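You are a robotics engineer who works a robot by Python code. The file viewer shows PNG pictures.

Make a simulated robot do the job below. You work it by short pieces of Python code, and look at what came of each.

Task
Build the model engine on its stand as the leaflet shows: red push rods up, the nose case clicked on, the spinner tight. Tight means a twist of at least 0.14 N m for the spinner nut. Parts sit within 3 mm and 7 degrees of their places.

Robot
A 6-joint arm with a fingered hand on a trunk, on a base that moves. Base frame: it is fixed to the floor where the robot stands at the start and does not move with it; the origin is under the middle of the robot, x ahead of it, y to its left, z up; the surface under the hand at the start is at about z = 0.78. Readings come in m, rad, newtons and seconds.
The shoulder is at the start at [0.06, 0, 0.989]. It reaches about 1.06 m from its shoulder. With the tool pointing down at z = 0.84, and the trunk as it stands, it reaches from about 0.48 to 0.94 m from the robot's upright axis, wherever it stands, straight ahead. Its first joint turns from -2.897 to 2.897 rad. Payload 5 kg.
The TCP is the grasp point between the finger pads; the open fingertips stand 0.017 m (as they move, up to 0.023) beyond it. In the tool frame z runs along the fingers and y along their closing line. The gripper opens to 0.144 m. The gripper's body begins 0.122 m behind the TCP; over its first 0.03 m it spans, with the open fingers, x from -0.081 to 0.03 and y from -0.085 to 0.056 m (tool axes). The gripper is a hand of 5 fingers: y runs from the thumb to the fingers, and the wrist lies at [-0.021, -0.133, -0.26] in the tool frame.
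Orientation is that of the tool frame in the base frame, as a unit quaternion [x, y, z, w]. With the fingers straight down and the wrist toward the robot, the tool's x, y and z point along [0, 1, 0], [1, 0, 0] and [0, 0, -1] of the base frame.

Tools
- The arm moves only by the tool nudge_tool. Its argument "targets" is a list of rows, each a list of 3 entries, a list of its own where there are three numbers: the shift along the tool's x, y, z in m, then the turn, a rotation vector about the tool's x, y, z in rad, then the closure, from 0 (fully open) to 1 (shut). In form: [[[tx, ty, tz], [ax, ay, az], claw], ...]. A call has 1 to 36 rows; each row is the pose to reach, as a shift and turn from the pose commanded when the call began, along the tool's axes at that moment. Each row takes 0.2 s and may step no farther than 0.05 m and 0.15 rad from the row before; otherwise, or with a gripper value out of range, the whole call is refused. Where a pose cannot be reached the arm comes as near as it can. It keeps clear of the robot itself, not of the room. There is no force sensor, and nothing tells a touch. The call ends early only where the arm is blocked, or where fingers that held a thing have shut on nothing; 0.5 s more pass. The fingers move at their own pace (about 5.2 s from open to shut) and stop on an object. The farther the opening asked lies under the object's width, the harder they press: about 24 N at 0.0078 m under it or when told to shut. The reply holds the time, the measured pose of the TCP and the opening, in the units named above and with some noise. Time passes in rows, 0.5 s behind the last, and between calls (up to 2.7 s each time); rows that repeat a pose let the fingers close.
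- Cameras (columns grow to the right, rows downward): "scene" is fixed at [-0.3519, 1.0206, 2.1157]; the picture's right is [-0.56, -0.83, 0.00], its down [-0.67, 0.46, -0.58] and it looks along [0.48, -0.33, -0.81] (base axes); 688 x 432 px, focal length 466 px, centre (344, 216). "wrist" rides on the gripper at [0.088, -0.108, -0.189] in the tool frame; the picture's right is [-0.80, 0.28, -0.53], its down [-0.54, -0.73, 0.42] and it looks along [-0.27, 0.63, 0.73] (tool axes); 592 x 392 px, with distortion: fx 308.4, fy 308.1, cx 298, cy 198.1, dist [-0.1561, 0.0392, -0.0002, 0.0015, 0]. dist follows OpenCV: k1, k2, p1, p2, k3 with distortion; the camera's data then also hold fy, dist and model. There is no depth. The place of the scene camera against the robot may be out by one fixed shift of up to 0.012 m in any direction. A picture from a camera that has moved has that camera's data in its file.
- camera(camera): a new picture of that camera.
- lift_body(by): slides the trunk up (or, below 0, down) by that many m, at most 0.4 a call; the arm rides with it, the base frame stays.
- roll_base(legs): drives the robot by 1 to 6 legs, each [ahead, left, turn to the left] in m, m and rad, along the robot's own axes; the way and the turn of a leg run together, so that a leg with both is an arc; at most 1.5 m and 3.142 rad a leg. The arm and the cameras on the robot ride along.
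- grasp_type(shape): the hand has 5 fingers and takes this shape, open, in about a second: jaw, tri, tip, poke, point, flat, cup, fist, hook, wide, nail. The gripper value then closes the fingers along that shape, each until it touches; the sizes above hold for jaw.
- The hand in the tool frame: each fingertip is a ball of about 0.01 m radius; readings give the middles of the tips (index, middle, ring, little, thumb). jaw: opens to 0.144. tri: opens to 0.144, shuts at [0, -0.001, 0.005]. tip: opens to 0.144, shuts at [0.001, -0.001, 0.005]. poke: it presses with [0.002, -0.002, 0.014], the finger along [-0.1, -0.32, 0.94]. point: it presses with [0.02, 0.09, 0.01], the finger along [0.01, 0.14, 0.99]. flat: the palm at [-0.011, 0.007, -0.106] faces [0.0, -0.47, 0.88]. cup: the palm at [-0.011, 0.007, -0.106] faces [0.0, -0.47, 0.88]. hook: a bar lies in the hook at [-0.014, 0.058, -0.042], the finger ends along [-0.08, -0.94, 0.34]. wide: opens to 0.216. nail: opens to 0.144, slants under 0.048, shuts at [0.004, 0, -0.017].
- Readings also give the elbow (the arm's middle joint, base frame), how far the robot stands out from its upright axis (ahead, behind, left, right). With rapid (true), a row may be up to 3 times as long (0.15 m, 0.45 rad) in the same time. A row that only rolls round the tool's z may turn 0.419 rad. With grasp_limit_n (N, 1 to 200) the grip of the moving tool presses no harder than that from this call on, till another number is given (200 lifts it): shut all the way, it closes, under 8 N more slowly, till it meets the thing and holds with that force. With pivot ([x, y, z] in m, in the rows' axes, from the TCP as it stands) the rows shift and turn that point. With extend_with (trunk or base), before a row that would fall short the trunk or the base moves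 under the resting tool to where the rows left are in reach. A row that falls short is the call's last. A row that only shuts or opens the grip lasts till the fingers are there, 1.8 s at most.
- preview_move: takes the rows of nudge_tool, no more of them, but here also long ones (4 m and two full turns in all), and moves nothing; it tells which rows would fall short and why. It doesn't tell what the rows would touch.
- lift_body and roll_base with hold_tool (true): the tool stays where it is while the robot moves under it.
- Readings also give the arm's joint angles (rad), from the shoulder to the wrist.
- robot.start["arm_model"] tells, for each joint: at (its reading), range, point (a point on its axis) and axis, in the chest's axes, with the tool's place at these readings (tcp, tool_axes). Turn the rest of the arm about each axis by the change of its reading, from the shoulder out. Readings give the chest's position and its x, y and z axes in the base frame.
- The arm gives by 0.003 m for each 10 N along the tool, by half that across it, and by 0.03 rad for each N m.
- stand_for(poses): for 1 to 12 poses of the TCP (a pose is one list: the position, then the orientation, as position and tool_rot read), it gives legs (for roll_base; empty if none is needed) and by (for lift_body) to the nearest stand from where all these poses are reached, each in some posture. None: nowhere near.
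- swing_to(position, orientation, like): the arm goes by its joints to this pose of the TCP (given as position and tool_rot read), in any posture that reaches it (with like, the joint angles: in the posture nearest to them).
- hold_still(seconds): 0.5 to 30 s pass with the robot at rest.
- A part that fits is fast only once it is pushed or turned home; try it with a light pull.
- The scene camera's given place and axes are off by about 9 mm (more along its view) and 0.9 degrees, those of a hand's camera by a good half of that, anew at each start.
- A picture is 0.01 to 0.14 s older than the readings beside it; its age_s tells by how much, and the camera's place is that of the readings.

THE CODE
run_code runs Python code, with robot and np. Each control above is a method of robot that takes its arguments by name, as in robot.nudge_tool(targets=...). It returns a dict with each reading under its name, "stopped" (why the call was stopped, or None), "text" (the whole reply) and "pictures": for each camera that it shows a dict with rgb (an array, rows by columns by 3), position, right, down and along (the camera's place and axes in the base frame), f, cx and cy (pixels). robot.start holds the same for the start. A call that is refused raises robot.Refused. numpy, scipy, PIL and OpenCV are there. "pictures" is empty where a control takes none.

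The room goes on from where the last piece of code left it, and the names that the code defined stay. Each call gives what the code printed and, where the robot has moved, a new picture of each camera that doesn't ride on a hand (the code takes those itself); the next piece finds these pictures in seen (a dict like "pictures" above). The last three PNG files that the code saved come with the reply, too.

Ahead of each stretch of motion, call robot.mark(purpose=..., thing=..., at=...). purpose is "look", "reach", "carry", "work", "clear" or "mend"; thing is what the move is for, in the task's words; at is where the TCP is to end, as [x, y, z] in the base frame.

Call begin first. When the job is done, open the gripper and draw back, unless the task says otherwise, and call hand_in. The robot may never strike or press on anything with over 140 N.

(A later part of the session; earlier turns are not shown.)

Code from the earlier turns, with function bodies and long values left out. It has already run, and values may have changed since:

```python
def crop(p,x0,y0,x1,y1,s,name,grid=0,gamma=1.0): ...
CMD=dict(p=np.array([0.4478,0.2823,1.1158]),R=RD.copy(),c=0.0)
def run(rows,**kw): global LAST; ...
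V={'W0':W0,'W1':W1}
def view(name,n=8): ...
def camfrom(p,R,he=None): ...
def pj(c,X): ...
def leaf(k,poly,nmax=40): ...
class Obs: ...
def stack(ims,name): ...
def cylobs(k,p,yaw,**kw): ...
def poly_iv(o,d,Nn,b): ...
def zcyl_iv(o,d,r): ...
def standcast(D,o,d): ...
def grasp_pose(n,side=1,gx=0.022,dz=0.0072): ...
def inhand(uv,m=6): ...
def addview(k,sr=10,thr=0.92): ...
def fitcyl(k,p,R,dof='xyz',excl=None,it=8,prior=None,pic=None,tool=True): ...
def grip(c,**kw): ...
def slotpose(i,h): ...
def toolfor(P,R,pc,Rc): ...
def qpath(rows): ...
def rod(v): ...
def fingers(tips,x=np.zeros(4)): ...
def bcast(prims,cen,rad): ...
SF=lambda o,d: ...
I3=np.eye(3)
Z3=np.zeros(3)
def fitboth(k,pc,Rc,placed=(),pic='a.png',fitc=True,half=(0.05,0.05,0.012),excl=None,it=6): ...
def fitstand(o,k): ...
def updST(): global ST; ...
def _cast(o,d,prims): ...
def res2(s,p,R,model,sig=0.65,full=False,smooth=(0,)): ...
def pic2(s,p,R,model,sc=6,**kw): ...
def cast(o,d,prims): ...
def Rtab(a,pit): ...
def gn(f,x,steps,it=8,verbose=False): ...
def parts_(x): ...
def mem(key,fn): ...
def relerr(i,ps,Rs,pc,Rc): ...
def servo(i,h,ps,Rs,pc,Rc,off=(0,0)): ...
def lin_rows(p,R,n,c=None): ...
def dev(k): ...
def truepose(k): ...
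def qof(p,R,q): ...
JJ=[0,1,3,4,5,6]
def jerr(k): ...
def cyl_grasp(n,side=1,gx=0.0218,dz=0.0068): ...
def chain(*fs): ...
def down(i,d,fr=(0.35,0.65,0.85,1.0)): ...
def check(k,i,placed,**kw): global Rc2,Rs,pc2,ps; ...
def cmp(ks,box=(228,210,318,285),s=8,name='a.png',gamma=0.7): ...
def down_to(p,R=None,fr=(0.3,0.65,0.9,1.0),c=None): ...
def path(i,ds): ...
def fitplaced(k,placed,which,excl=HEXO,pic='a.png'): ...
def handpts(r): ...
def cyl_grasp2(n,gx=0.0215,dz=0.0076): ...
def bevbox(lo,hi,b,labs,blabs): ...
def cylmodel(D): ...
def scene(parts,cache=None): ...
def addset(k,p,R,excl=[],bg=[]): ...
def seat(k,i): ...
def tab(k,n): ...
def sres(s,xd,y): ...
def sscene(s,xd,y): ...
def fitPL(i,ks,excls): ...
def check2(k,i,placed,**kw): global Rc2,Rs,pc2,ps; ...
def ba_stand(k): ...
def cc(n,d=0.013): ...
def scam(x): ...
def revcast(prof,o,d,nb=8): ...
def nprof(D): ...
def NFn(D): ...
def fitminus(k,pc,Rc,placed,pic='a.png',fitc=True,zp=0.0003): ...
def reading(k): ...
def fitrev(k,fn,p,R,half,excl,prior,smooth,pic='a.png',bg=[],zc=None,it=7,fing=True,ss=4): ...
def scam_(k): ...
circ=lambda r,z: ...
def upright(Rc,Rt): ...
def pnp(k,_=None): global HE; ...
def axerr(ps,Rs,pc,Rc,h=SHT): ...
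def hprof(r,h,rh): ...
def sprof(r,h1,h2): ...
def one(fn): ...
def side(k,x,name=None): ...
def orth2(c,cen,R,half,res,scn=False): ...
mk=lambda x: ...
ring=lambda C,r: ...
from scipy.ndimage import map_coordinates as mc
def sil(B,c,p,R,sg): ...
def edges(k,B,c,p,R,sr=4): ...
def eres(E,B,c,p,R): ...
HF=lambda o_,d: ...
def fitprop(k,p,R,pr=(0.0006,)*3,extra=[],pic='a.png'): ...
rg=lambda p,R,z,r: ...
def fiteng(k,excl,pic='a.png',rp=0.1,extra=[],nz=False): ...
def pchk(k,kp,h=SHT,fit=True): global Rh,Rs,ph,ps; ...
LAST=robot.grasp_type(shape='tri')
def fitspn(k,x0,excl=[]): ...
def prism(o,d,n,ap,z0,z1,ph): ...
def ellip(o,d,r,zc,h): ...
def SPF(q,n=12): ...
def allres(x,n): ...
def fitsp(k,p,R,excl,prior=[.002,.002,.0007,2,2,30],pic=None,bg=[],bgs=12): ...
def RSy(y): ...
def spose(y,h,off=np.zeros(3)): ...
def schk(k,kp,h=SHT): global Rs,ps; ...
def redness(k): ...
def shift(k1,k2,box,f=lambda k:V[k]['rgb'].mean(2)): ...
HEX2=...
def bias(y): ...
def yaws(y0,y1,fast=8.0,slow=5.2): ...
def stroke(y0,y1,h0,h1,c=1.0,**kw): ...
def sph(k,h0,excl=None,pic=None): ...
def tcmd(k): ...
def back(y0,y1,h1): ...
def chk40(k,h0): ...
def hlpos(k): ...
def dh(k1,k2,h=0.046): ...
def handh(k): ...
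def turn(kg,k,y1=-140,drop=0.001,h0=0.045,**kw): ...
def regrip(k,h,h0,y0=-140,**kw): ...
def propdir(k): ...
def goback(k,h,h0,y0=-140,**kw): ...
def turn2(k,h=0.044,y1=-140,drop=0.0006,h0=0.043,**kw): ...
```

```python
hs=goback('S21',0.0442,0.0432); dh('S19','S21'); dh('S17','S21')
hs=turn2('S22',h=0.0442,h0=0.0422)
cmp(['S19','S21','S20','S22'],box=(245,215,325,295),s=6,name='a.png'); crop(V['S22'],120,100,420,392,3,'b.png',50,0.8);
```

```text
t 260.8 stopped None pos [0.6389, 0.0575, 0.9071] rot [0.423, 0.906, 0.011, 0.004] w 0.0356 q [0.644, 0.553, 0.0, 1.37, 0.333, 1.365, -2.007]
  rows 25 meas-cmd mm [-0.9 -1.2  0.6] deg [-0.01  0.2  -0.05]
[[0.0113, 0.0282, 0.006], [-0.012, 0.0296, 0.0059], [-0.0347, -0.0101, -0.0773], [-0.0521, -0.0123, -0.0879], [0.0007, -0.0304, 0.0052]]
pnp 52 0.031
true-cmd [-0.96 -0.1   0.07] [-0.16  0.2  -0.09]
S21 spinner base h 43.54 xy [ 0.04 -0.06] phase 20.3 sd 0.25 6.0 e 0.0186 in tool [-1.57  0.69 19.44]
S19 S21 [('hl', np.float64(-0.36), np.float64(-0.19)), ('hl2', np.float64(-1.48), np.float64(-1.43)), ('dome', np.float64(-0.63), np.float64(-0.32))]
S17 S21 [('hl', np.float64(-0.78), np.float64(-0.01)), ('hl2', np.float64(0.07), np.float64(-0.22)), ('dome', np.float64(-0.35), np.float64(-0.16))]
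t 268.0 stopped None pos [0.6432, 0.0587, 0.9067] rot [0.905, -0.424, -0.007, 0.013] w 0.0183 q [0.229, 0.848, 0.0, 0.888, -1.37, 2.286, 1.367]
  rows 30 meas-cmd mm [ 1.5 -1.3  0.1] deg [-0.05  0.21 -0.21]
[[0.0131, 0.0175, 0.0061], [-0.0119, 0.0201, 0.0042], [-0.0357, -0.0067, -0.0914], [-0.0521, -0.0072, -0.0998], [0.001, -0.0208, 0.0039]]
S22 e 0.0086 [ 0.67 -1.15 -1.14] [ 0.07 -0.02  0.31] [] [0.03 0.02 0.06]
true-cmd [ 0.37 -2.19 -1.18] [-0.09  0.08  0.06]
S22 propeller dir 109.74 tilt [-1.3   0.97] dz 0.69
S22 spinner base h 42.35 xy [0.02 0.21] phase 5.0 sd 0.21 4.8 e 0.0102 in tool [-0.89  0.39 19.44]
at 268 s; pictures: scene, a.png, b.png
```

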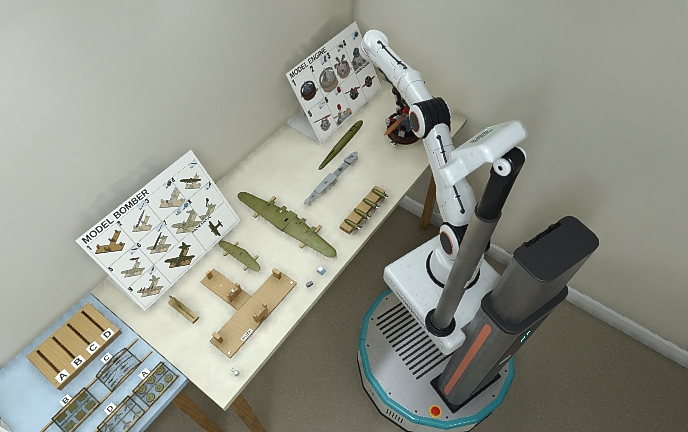

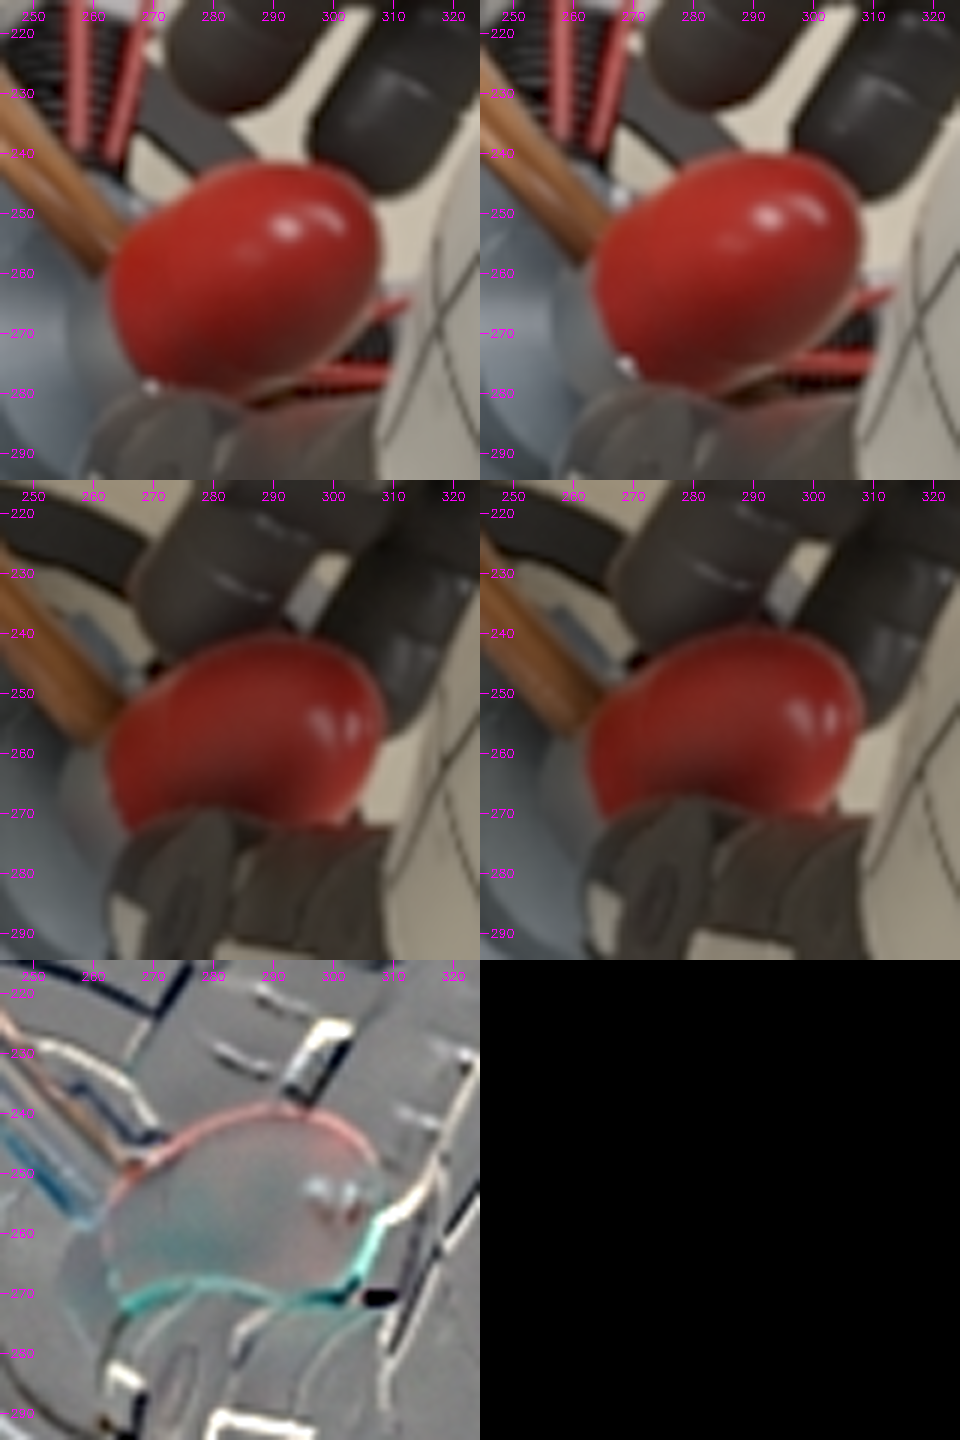

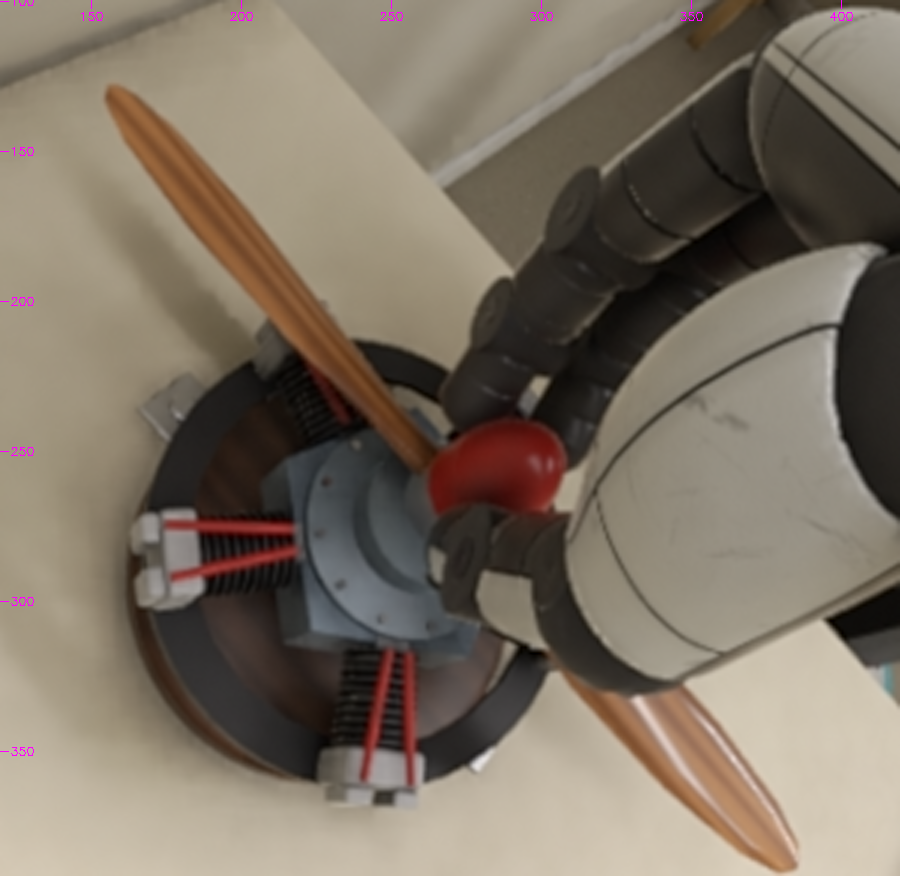

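```python
hs=goback('S23',0.044,0.043); dh('S21','S23'); dh('S17','S23')
hs=turn2('S24',h=0.044,h0=0.042,drop=0.0004)
cmp(['S21','S23','S22','S24'],box=(245,215,325,295),s=6,name='a.png'); crop(V['S24'],120,100,420,392,3,'b.png',50,0.8);
```

```text
t 274.7 stopped None pos [0.6391, 0.0593, 0.9057] rot [0.424, 0.906, 0.012, 0.007] w 0.0361 q [0.644, 0.55, 0.0, 1.377, 0.344, 1.358, -2.012]
  rows 25 meas-cmd mm [-0.7  0.6 -0.6] deg [-0.06 -0.16 -0.16]
[[0.0112, 0.029, 0.0057], [-0.0115, 0.0287, 0.0057], [-0.0352, -0.0103, -0.0782], [-0.0523, -0.0121, -0.0866], [-0.0003, -0.0295, 0.005]]
pnp 53 0.034
true-cmd [-0.69  0.95 -1.03] [-0.04 -0.07 -0.13]
S23 spinner base h 42.66 xy [-0.05 -0.01] phase 29.9 sd 0.25 5.3 e 0.0184 in tool [-2.25 -0.2  19.  ]
S21 S23 [('hl', np.float64(-0.78), np.float64(-0.05)), ('hl2', np.float64(-0.95), np.float64(1.36)), ('dome', np.float64(-1.07), np.float64(0.41))]
S17 S23 [('hl', np.float64(-1.55), np.float64(-0.06)), ('hl2', np.float64(-1.51), np.float64(-0.06)), ('dome', np.float64(-1.39), np.float64(0.19))]
t 282.1 stopped None pos [0.6437, 0.0574, 0.905] rot [0.906, -0.423, -0.003, 0.015] w 0.0164 q [0.229, 0.841, 0.0, 0.902, -1.361, 2.267, 1.384]
  rows 30 meas-cmd mm [ 2.  -2.6 -1.6] deg [-0.45 -0.11 -0.05]
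[[0.0123, 0.0161, 0.006], [-0.0123, 0.0201, 0.0045], [-0.0357, -0.0059, -0.0928], [-0.0519, -0.0069, -0.0996], [-0.0015, -0.0223, 0.0046]]
S24 e 0.0085 [ 0.74 -0.96 -0.38] [-0.12  0.04  0.31] [] [0.03 0.02 0.06]
true-cmd [ 0.1  -3.42 -1.11] [-0.28 -0.15  0.19]
S24 propeller dir 109.8 tilt [-1.21  1.05] dz 0.79
S24 spinner base h 41.54 xy [0.03 0.21] phase 0.0 sd 0.21 3.6 e 0.0094 in tool [-1.76 -0.6  20.29]
at 282 s; pictures: scene, a.png, b.png
```

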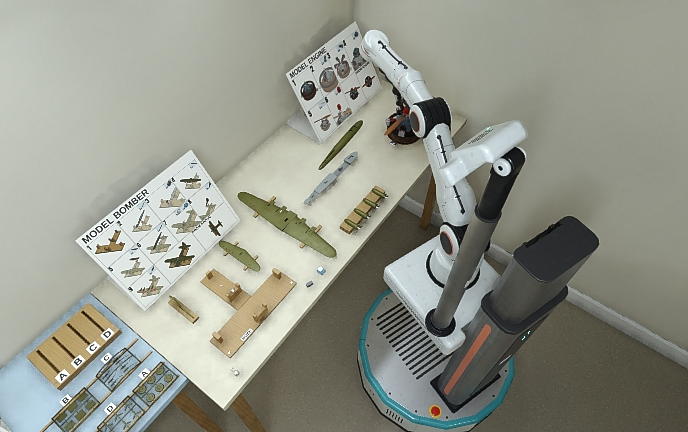

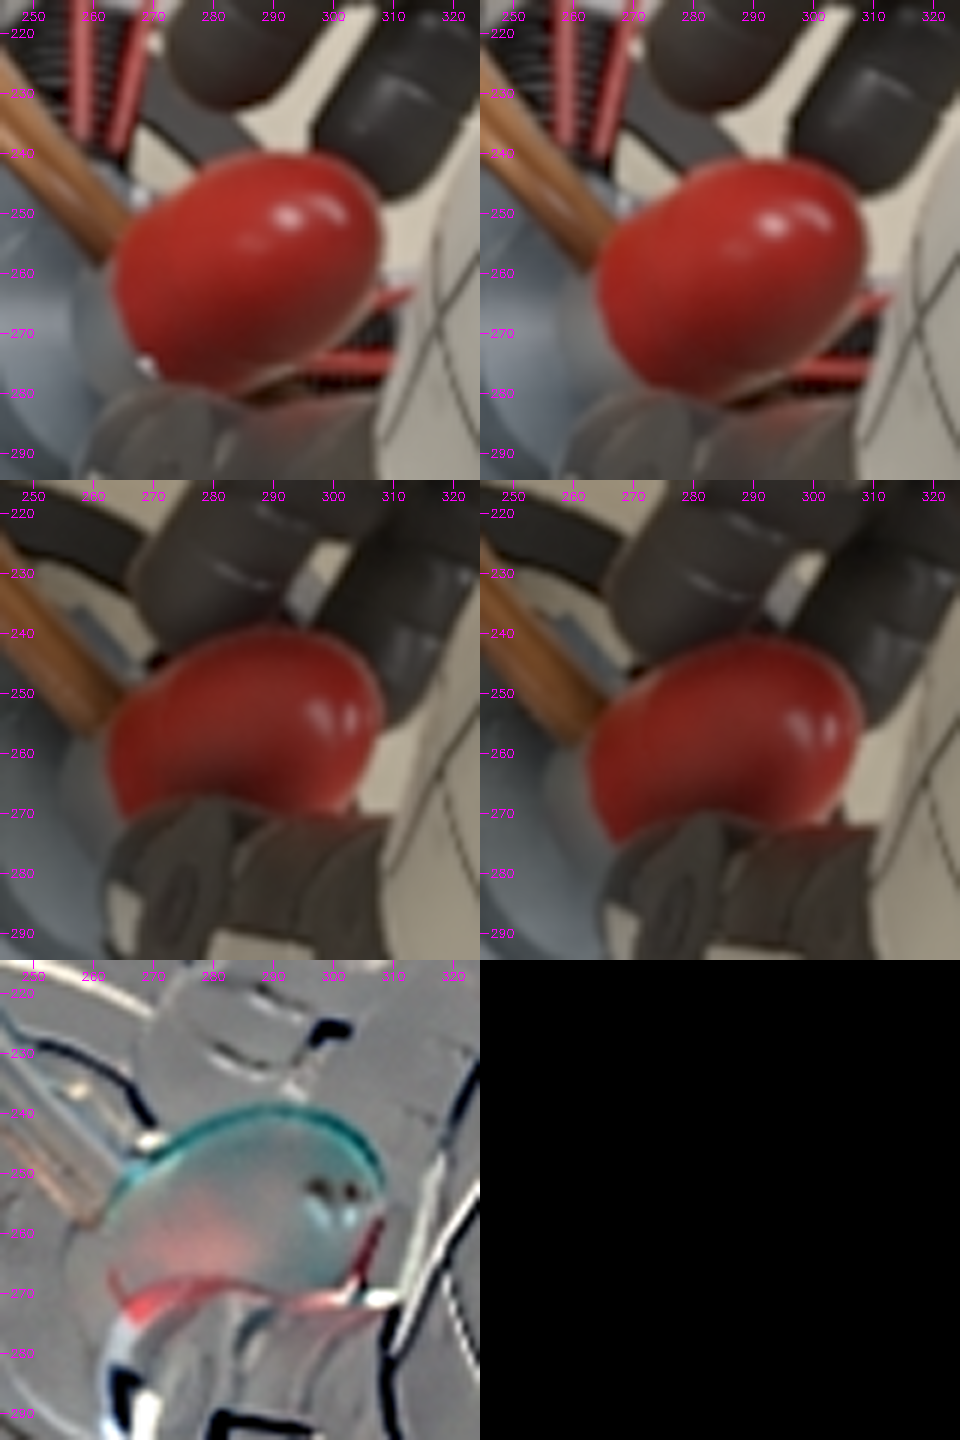

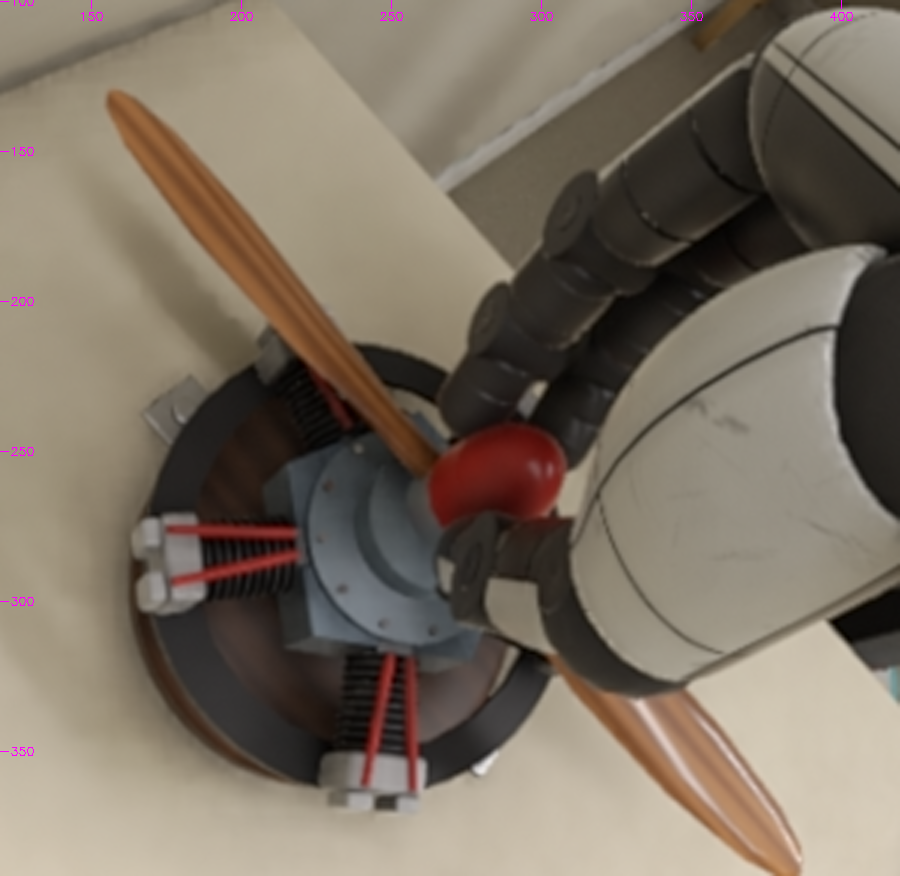

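```python
def fsh(k,ref='S14'): print(k,'thumb',shift(ref,k,(264,283,300,308)),'index',shift(ref,k,(278,185,300,222)),'mid',shift(ref,k,(302,215,325,240)))
for k in ['S10','S12','S16','S18','S20','S22','S24']: fsh(k)
cmp(['S20','S14','S24'],box=(245,175,335,325),s=4,name='a.png')
for k in ['S10','S12','S14','S16','S18','S20','S22','S24']: tcmd(k)
```

```text
S10 thumb [-0.02 -0.25] index [0.05 0.02] mid [0.27 0.  ]
S12 thumb [-1.   -0.31] index [ 0.33 -0.05] mid [0.01 0.01]
S16 thumb [-0.37 -0.11] index [ 0.04 -0.02] mid [ 1.   -0.03]
S18 thumb [-0.75 -2.18] index [ 0.02 -0.59] mid [-0.05 -0.02]
S20 thumb [0.12 0.01] index [ 0.47 -0.04] mid [0.19 0.23]
S22 thumb [-0.3  -1.66] index [-0.03 -1.31] mid [-0.   -0.01]
S24 thumb [2.05 0.23] index [-0.21 -0.4 ] mid [ 0.06 -0.03]
true-cmd [ 0.   -1.82  0.92] [-0.2   0.54  0.2 ]
true-cmd [-0.76 -2.35  0.09] [ 0.01 -0.09  0.05]
true-cmd [ 0.09 -3.5   0.03] [-0.15 -0.03  0.15]
true-cmd [-0.44 -0.79  0.02] [-0.07 -0.04  0.25]
true-cmd [-0.08 -1.73 -1.02] [-0.32 -0.08  0.07]
true-cmd [-0.34 -3.19 -1.12] [-0.07 -0.13 -0.09]
true-cmd [ 0.37 -2.19 -1.18] [-0.09  0.08  0.06]
true-cmd [ 0.1  -3.42 -1.11] [-0.28 -0.15  0.19]
at 282 s; pictures: a.png
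```

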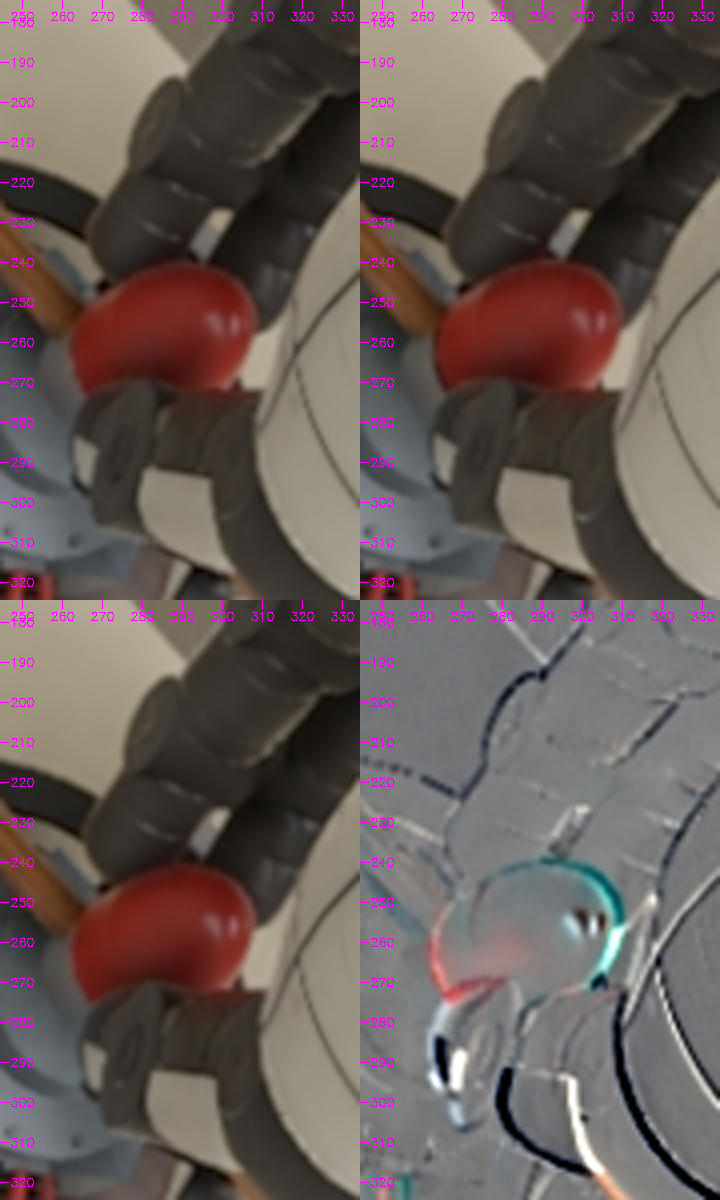

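```python
hs=goback('S25',0.0438,0.042); dh('S23','S25'); dh('S17','S25')
robot.mark(purpose='work',thing='spinner',at=spose(0,0.0435)[0].round(4).tolist())
grip(1.0,grasp_limit_n=18); chk40('S26',0.042)
def phase(k,h,a0=-20,a1=80):
    ps,Rs=V[k]['stand']; tc=camfrom(Z3,I3); o=Rs.T@(tc['position']-ps); ac=np.degrees(np.arctan2(o[1],o[0])); im=V[k]['rgb']; rd=(im[...,0]-2*im[...,1]+im[...,2])
    A=np.arange(-75,40,1.5)+ac; rr=np.arange(9.5,17.5,0.05); E=[]
    for a in A:
        uv=pj(tc,ps+np.c_[rr*np.cos(np.radians(a)),rr*np.sin(np.radians(a)),0*rr+h*1000]/1000@Rs.T); y=mc(rd,[uv[:,1],uv[:,0]],order=3); g=np.maximum(-np.gradient(y),0)**3; E.append((g*rr).sum()/g.sum())
    return A,np.array(E),ac
def phfit(k,h,lo=-65,hi=20):
    A,E,ac=phase(k,h); m=(A-ac>lo)&(A-ac<hi); t=(A[m]-ac)/60; M=np.c_[np.cos(np.radians(12*A[m])),np.sin(np.radians(12*A[m])),t**0,t,t*t]; c=np.linalg.lstsq(M,E[m],rcond=None)[0]
    print(k,'flat phase',round(np.degrees(np.arctan2(-c[1],-c[0]))/12%30,1),'amp',round(np.hypot(*c[:2]),2),'res',round(np.std(M@c-E[m]),2),'r',round(c[2],2))
for k,h in [('S7',.0517),('S8',.0485),('S9',.046),('S10',.0455),('S11',.0455),('S12',.045),('S13',.045),('S14',.0445),('S15',.0445),('S16',.044),('S17',.044),('S18',.0435),('S19',.0435),('S20',.043),('S21',.043),('S22',.0425),('S23',.0425),('S24',.042),('S25',.042),('S26',.042)]: phfit(k,h)
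cmp(['S23','S25','S26'],box=(245,215,325,295),s=6,name='a.png')
```

```text
t 288.4 stopped None pos [0.6394, 0.0587, 0.9069] rot [0.421, 0.907, 0.012, 0.005] w 0.0363 q [0.644, 0.555, 0.0, 1.367, 0.335, 1.368, -2.012]
  rows 25 meas-cmd mm [-0.4  0.   0.8] deg [0.04 0.05 0.2 ]
[[0.0124, 0.0288, 0.0059], [-0.0122, 0.0288, 0.005], [-0.0355, -0.01, -0.0782], [-0.0522, -0.0117, -0.0869], [-0.0001, -0.0297, 0.005]]
pnp 53 0.03
true-cmd [-0.41  0.28  0.03] [-0.09  0.1   0.16]
S25 spinner base h 41.99 xy [ 0.04 -0.17] phase 14.0 sd 0.25 3.1 e 0.0179 in tool [-1.41 -0.01 20.53]
S23 S25 [('hl', np.float64(-0.54), np.float64(0.29)), ('hl2', np.float64(0.55), np.float64(-0.49)), ('dome', np.float64(-0.19), np.float64(-0.14))]
S17 S25 [('hl', np.float64(-2.11), np.float64(0.23)), ('hl2', np.float64(0.45), np.float64(0.19)), ('dome', np.float64(-1.7), np.float64(0.09))]
t 290.0 stopped None pos [0.6379, 0.0575, 0.906] rot [0.423, 0.906, 0.011, 0.003] w 0.0195 q [0.644, 0.557, 0.0, 1.367, 0.333, 1.368, -2.009]
  rows 1 meas-cmd mm [-1.9 -1.2 -0.1] deg [ 0.03  0.31 -0.05]
[[0.0119, 0.0179, 0.0062], [-0.0117, 0.0204, 0.0054], [-0.0348, -0.0095, -0.0868], [-0.0515, -0.0096, -0.0949], [-0.0004, -0.021, 0.0044]]
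pnp 52 0.032
true-cmd [-0.69  0.08 -0.83] [ 0.04  0.25 -0.03]
S26 spinner base h 41.18 xy [-0.04 -0.14] phase 3.0 sd 0.24 16.1 e 0.0149 in tool [-1.56  0.41 20.49]
S7 flat phase 0.5 amp 0.28 res 0.25 r 11.95
S8 flat phase 29.4 amp 0.43 res 0.45 r 13.0
S9 flat phase 29.9 amp 0.37 res 0.43 r 12.52
S10 flat phase 0.9 amp 0.28 res 0.2 r 13.42
S11 flat phase 29.8 amp 0.42 res 0.41 r 12.53
S12 flat phase 28.3 amp 0.4 res 0.38 r 13.09
S13 flat phase 27.6 amp 0.38 res 0.34 r 12.34
S14 flat phase 28.3 amp 0.21 res 0.28 r 13.01
S15 flat phase 2.1 amp 0.31 res 0.3 r 12.64
S16 flat phase 3.0 amp 0.35 res 0.36 r 13.1
S17 flat phase 0.7 amp 0.03 res 0.03 r 13.24
S18 flat phase 26.5 amp 0.32 res 0.36 r 13.07
S19 flat phase 3.8 amp 0.03 res 0.05 r 13.18
S20 flat phase 1.1 amp 0.41 res 0.39 r 13.03
S21 flat phase 3.2 amp 0.13 res 0.04 r 12.94
S22 flat phase 29.6 amp 0.39 res 0.33 r 13.01
S23 flat phase 3.8 amp 0.07 res 0.07 r 13.06
S24 flat phase 1.5 amp 0.06 res 0.25 r 13.45
S25 flat phase 17.9 amp 0.09 res 0.06 r 13.26
S26 flat phase 27.0 amp 0.2 res 0.25 r 12.76
at 290 s; pictures: scene, a.png
```

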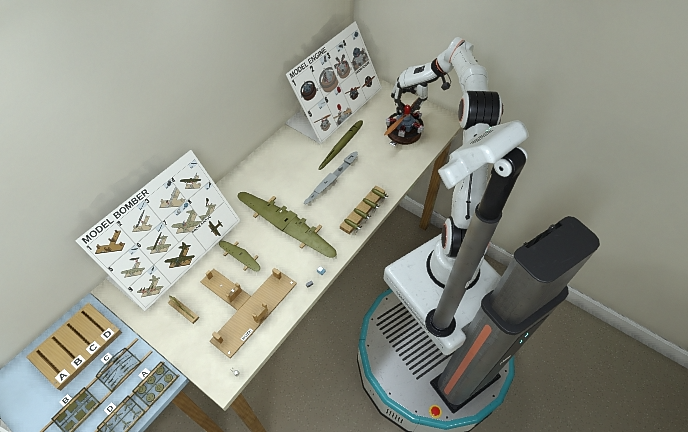

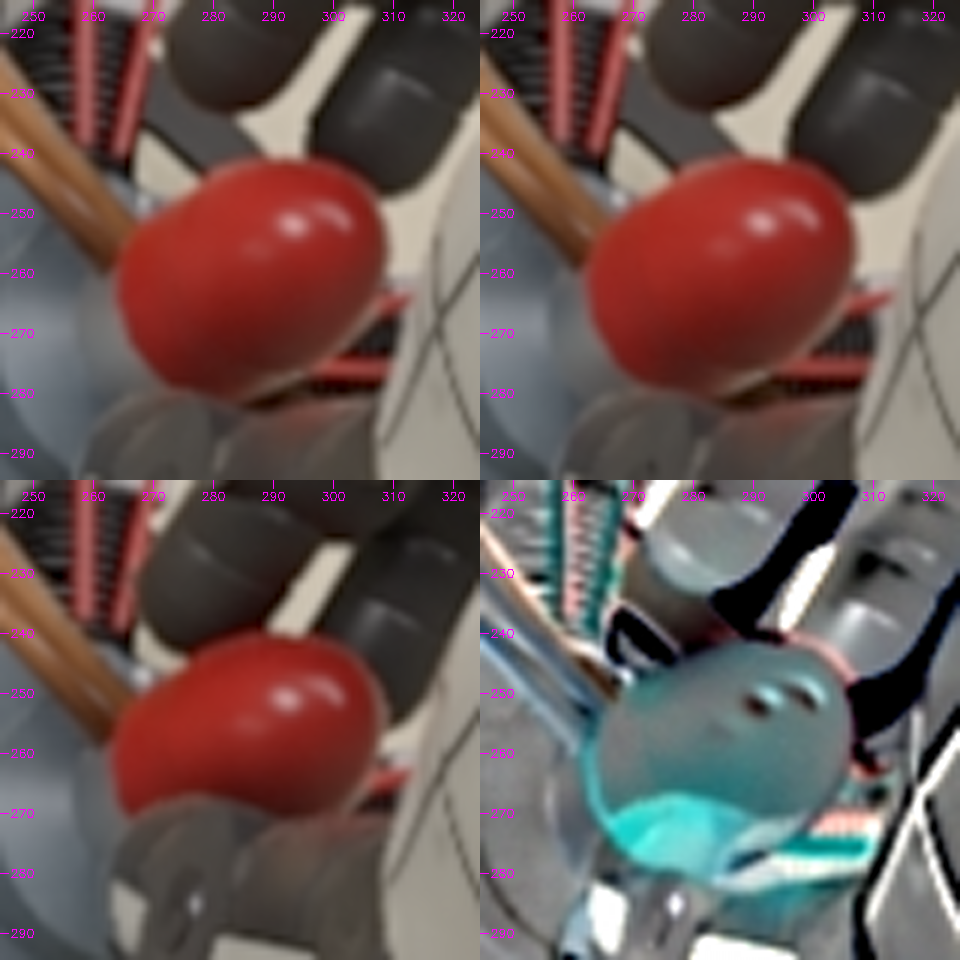

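```python
off=np.array([0.0006,-0.0005,0])
rows=[(p+off,R,c) for p,R,c in stroke(40,10,0.0432,0.0431,fast=5,slow=4)]
run(rows); chk40('S27',0.0418); propdir('S27'); fsh('S27','S26')
cmp(['S26','S27'],box=(245,175,335,325),s=4,name='a.png'); crop(V['S27'],120,100,420,392,3,'b.png',50,0.8);
```

```text
t 292.0 stopped None pos [0.6385, 0.06, 0.906] rot [0.641, 0.768, 0.01, 0.006] w 0.018 q [0.6, 0.368, 0.0, 1.651, 0.48, 0.866, -1.445]
  rows 7 meas-cmd mm [-1.7  1.5  0.4] deg [0.17 0.21 0.3 ]
[[0.0126, 0.0159, 0.0048], [-0.0126, 0.0215, 0.005], [-0.0365, -0.007, -0.0928], [-0.054, -0.0073, -0.1004], [-0.0032, -0.0195, 0.0035]]
pnp 45 0.029
true-cmd [-1.04  1.91 -0.72] [0.18 0.18 0.35]
S27 spinner base h 41.41 xy [0.01 0.03] phase 10.8 sd 0.23 4.5 e 0.0151 in tool [-2.66  0.66 19.84]
S27 propeller dir 108.48 tilt [-0.19  0.15] dz -0.73
S27 thumb [3.27 0.83] index [0.01 0.02] mid [0.04 0.03]
at 292 s; pictures: scene, a.png, b.png
```

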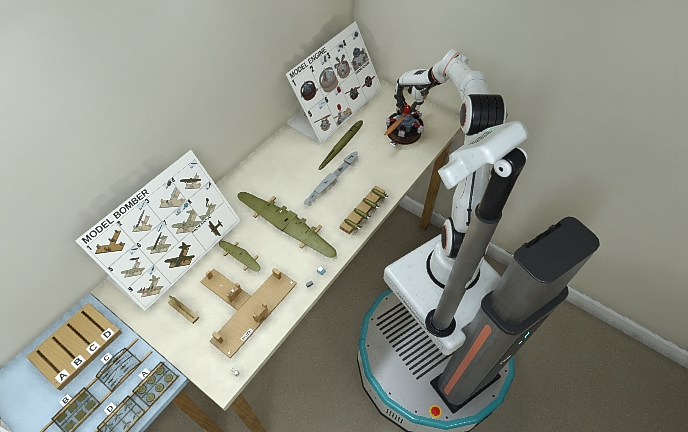

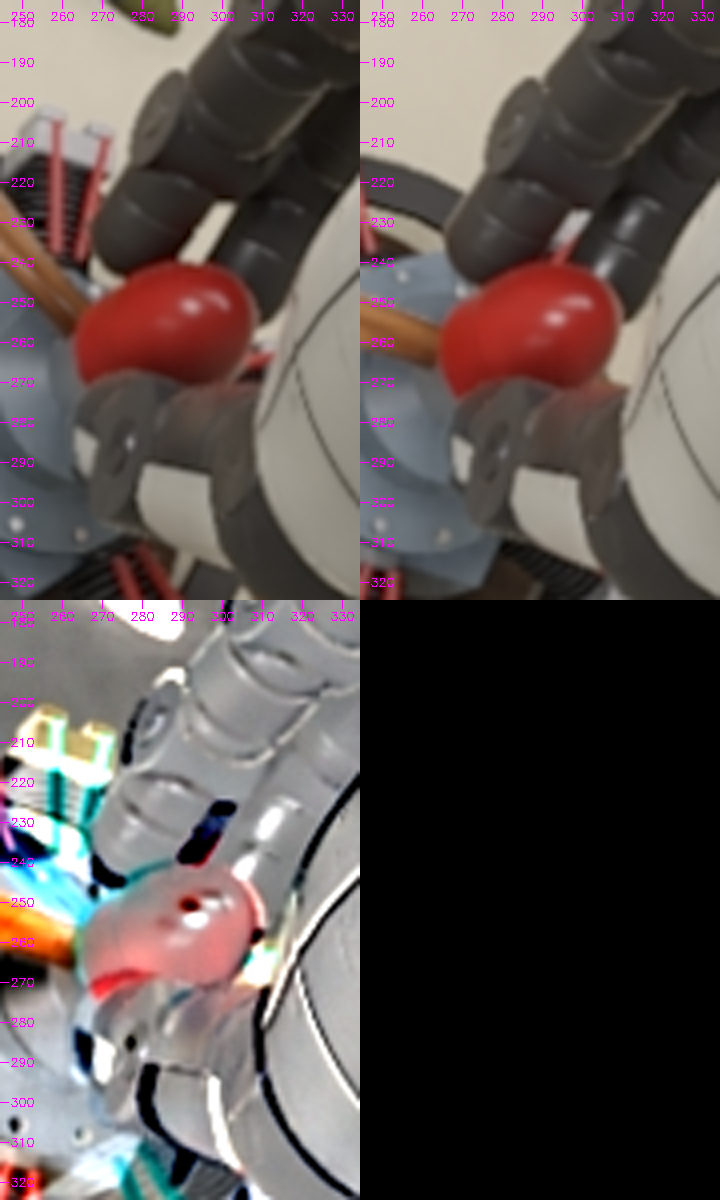

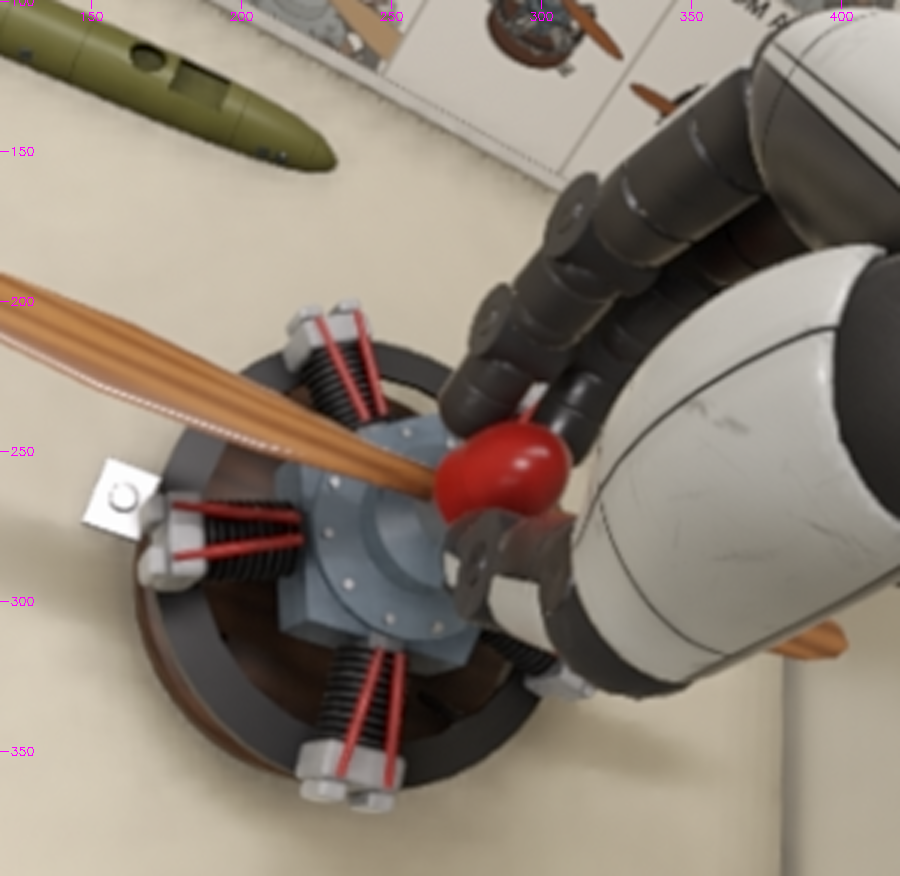

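```python
off=np.array([0.0004,-0.0012,0])
rows=[(p+off,R,c) for p,R,c in stroke(10,-20,0.0431,0.0430,fast=5,slow=4)]
run(rows); chk40('S28',0.0416); propdir('S28'); fsh('S28','S26')
cmp(['S26','S27','S28'],box=(245,175,335,325),s=4,name='a.png'); crop(V['S28'],120,100,420,392,3,'b.png',50,0.8);
def qerr(k):
    c=V[k]['cmd']; qm=np.array(V[k]['r']['joint angles']); qc=qof(c['p'],c['R'],qm); return np.round((qm-qc)[JJ]*1000,1)
for k in ['S5','S6','S7','S17','S19','S21','S23','S25','S26','E1','E2','E3','S27','N4','N5','N6','N7','N8','N9','S28']: print(k,qerr(k))
```

```text
t 294.1 stopped None pos [0.6407, 0.0651, 0.9046] rot [0.817, 0.577, 0.011, 0.007] w 0.0166 q [0.483, 0.257, 0.0, 1.805, 0.11, 0.492, -0.445]
  rows 8 meas-cmd mm [ 0.4  6.9 -1.1] deg [ 0.57 -0.08  0.47]
[[0.0123, 0.0119, 0.0047], [-0.0127, 0.0211, 0.0052], [-0.0365, -0.007, -0.0928], [-0.054, -0.0073, -0.1004], [0.0021, -0.0185, 0.0042]]
pnp 46 0.024
true-cmd [ 0.81  6.43 -1.25] [ 0.4  -0.03  0.52]
S28 spinner base h 42.81 xy [-0.04 -0.02] phase 21.0 sd 0.33 1.4 e 0.0135 in tool [-6.4   1.47 18.04]
S28 propeller dir 108.61 tilt [0.37 0.35] dz -2.33
S28 thumb [-0.1  -0.93] index [0.01 0.01] mid [0.01 0.01]
S5 [ 5.8  0.7 -3.6 -4.7 10.  -4.5]
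S6 [ 4.5  2.1 -9.1 -6.4 12.7 -3. ]
S7 [  4.7   3.9 -10.1  -5.2  10.6  -2.8]
S17 [ 2.7 -0.3  0.5 -1.   4.3 -4.8]
S19 [ 0.7  1.9 -3.2 -2.7  6.9 -2. ]
S21 [ 2.7 -4.1  3.7 -4.7  1.9  0. ]
S23 [ 2.7 -7.3 10.5  6.  -4.7 -4.8]
S25 [ 2.7 -2.4  0.2 -3.2  5.7 -4.7]
S26 [ 2.7 -0.4  0.2 -5.2  5.7 -1.7]
E1 [ 3.5  1.1 -3.9 -2.8  8.5 -7.8]
E2 [ 3.7  2.8 -4.1 -1.8  5.9 -8.9]
E3 [ 3.5 -1.4 -1.6 -2.4  5.9 -8.3]
S27 [  3.6  -0.5   1.2   2.9   9.9 -10.5]
N4 [  7.3   1.1  -2.3  10.8   2.  -16.5]
N5 [  4.   -1.3  -3.7   7.2   8.1 -13.7]
N6 [  3.4   2.3  -4.3   7.7   5.  -12.6]
N7 [  5.1   0.2  -0.9  10.5   3.7 -17.5]
N8 [  3.2  -6.9  -2.6   7.    7.2 -12.8]
N9 [  3.2   2.4  -1.    8.7   0.1 -11.6]
S28 [  0.3  -2.6   5.1  32.1   3.6 -31. ]
at 294 s; pictures: scene, a.png, b.png
```

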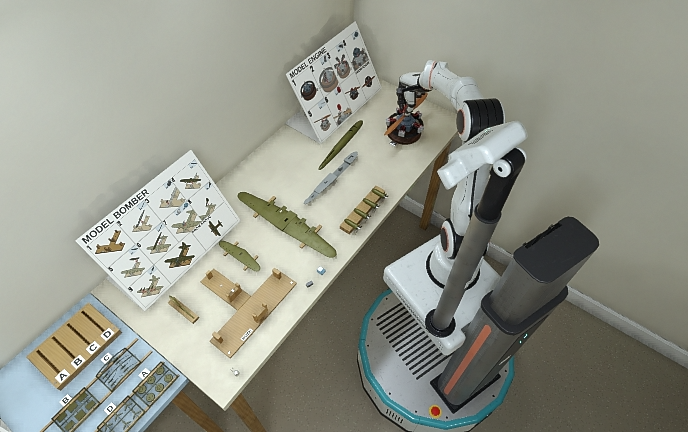

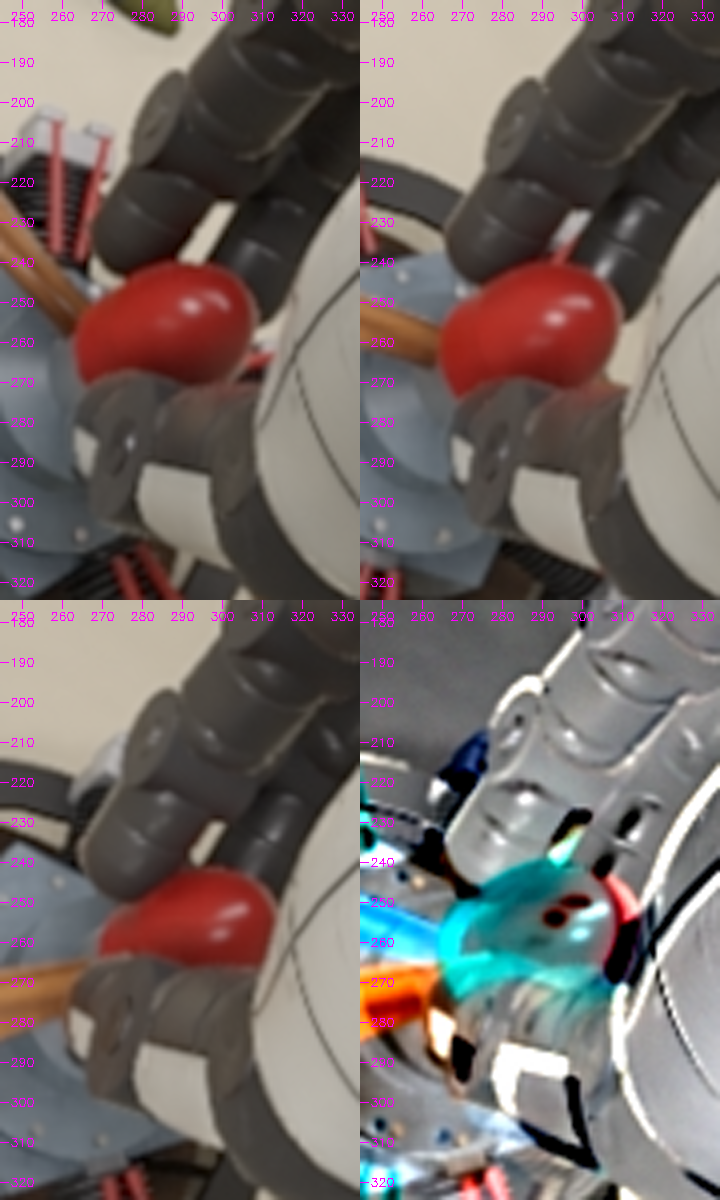

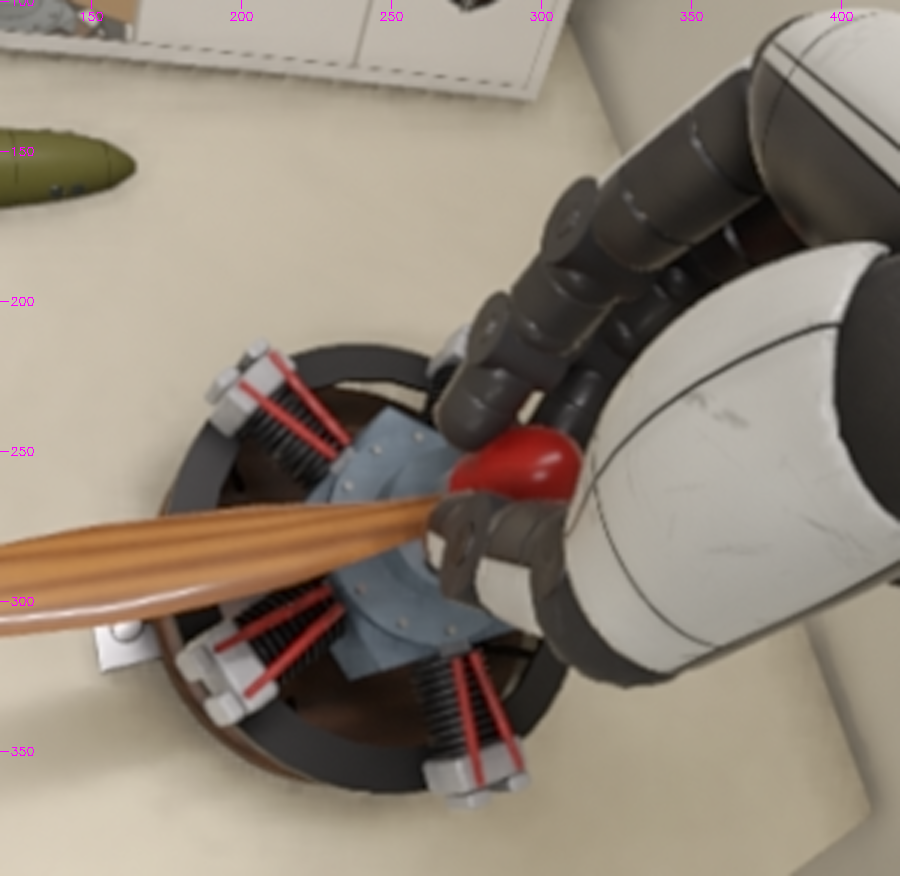

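```python
p,R=spose(-20,0.0436,-bias(-20))
robot.mark(purpose='reach',thing='spinner',at=p.round(4).tolist())
run([(CMD['p'].copy(),CMD['R'],0.76),(p,R,0.76)]); chk40('S29',0.0416); propdir('S29'); phfit('S29',0.042); print(qerr('S29'))
cmp(['S28','S29'],box=(245,175,335,325),s=4,name='a.png'); crop(V['S29'],0,0,592,392,2,'b.png',50,0.8);
```

```text
t 295.8 stopped None pos [0.6381, 0.0594, 0.9048] rot [0.819, 0.573, 0.009, 0.01] w 0.0355 q [0.489, 0.257, 0.0, 1.805, 0.091, 0.492, -0.428]
  rows 2 meas-cmd mm [-1.8 -0.  -1.5] deg [ 0.17 -0.09 -0.04]
[[0.0128, 0.0271, 0.0062], [-0.0131, 0.0271, 0.0048], [-0.0347, -0.0103, -0.0796], [-0.0513, -0.0099, -0.089], [0.0002, -0.029, 0.0046]]
pnp 46 0.025
true-cmd [-0.78 -0.78 -1.07] [ 0.17  0.03 -0.05]
S29 spinner base h 42.14 xy [-0.05 -0.01] phase 1.5 sd 0.28 3.3 e 0.0167 in tool [ 0.02  1.32 19.53]
S29 propeller dir 108.53 tilt [0.17 0.24] dz -3.16
S29 flat phase 7.5 amp 0.06 res 0.05 r 13.32
[  8.    0.4   2.7  15.9   3.3 -17.9]
at 296 s; pictures: scene, a.png, b.png
```

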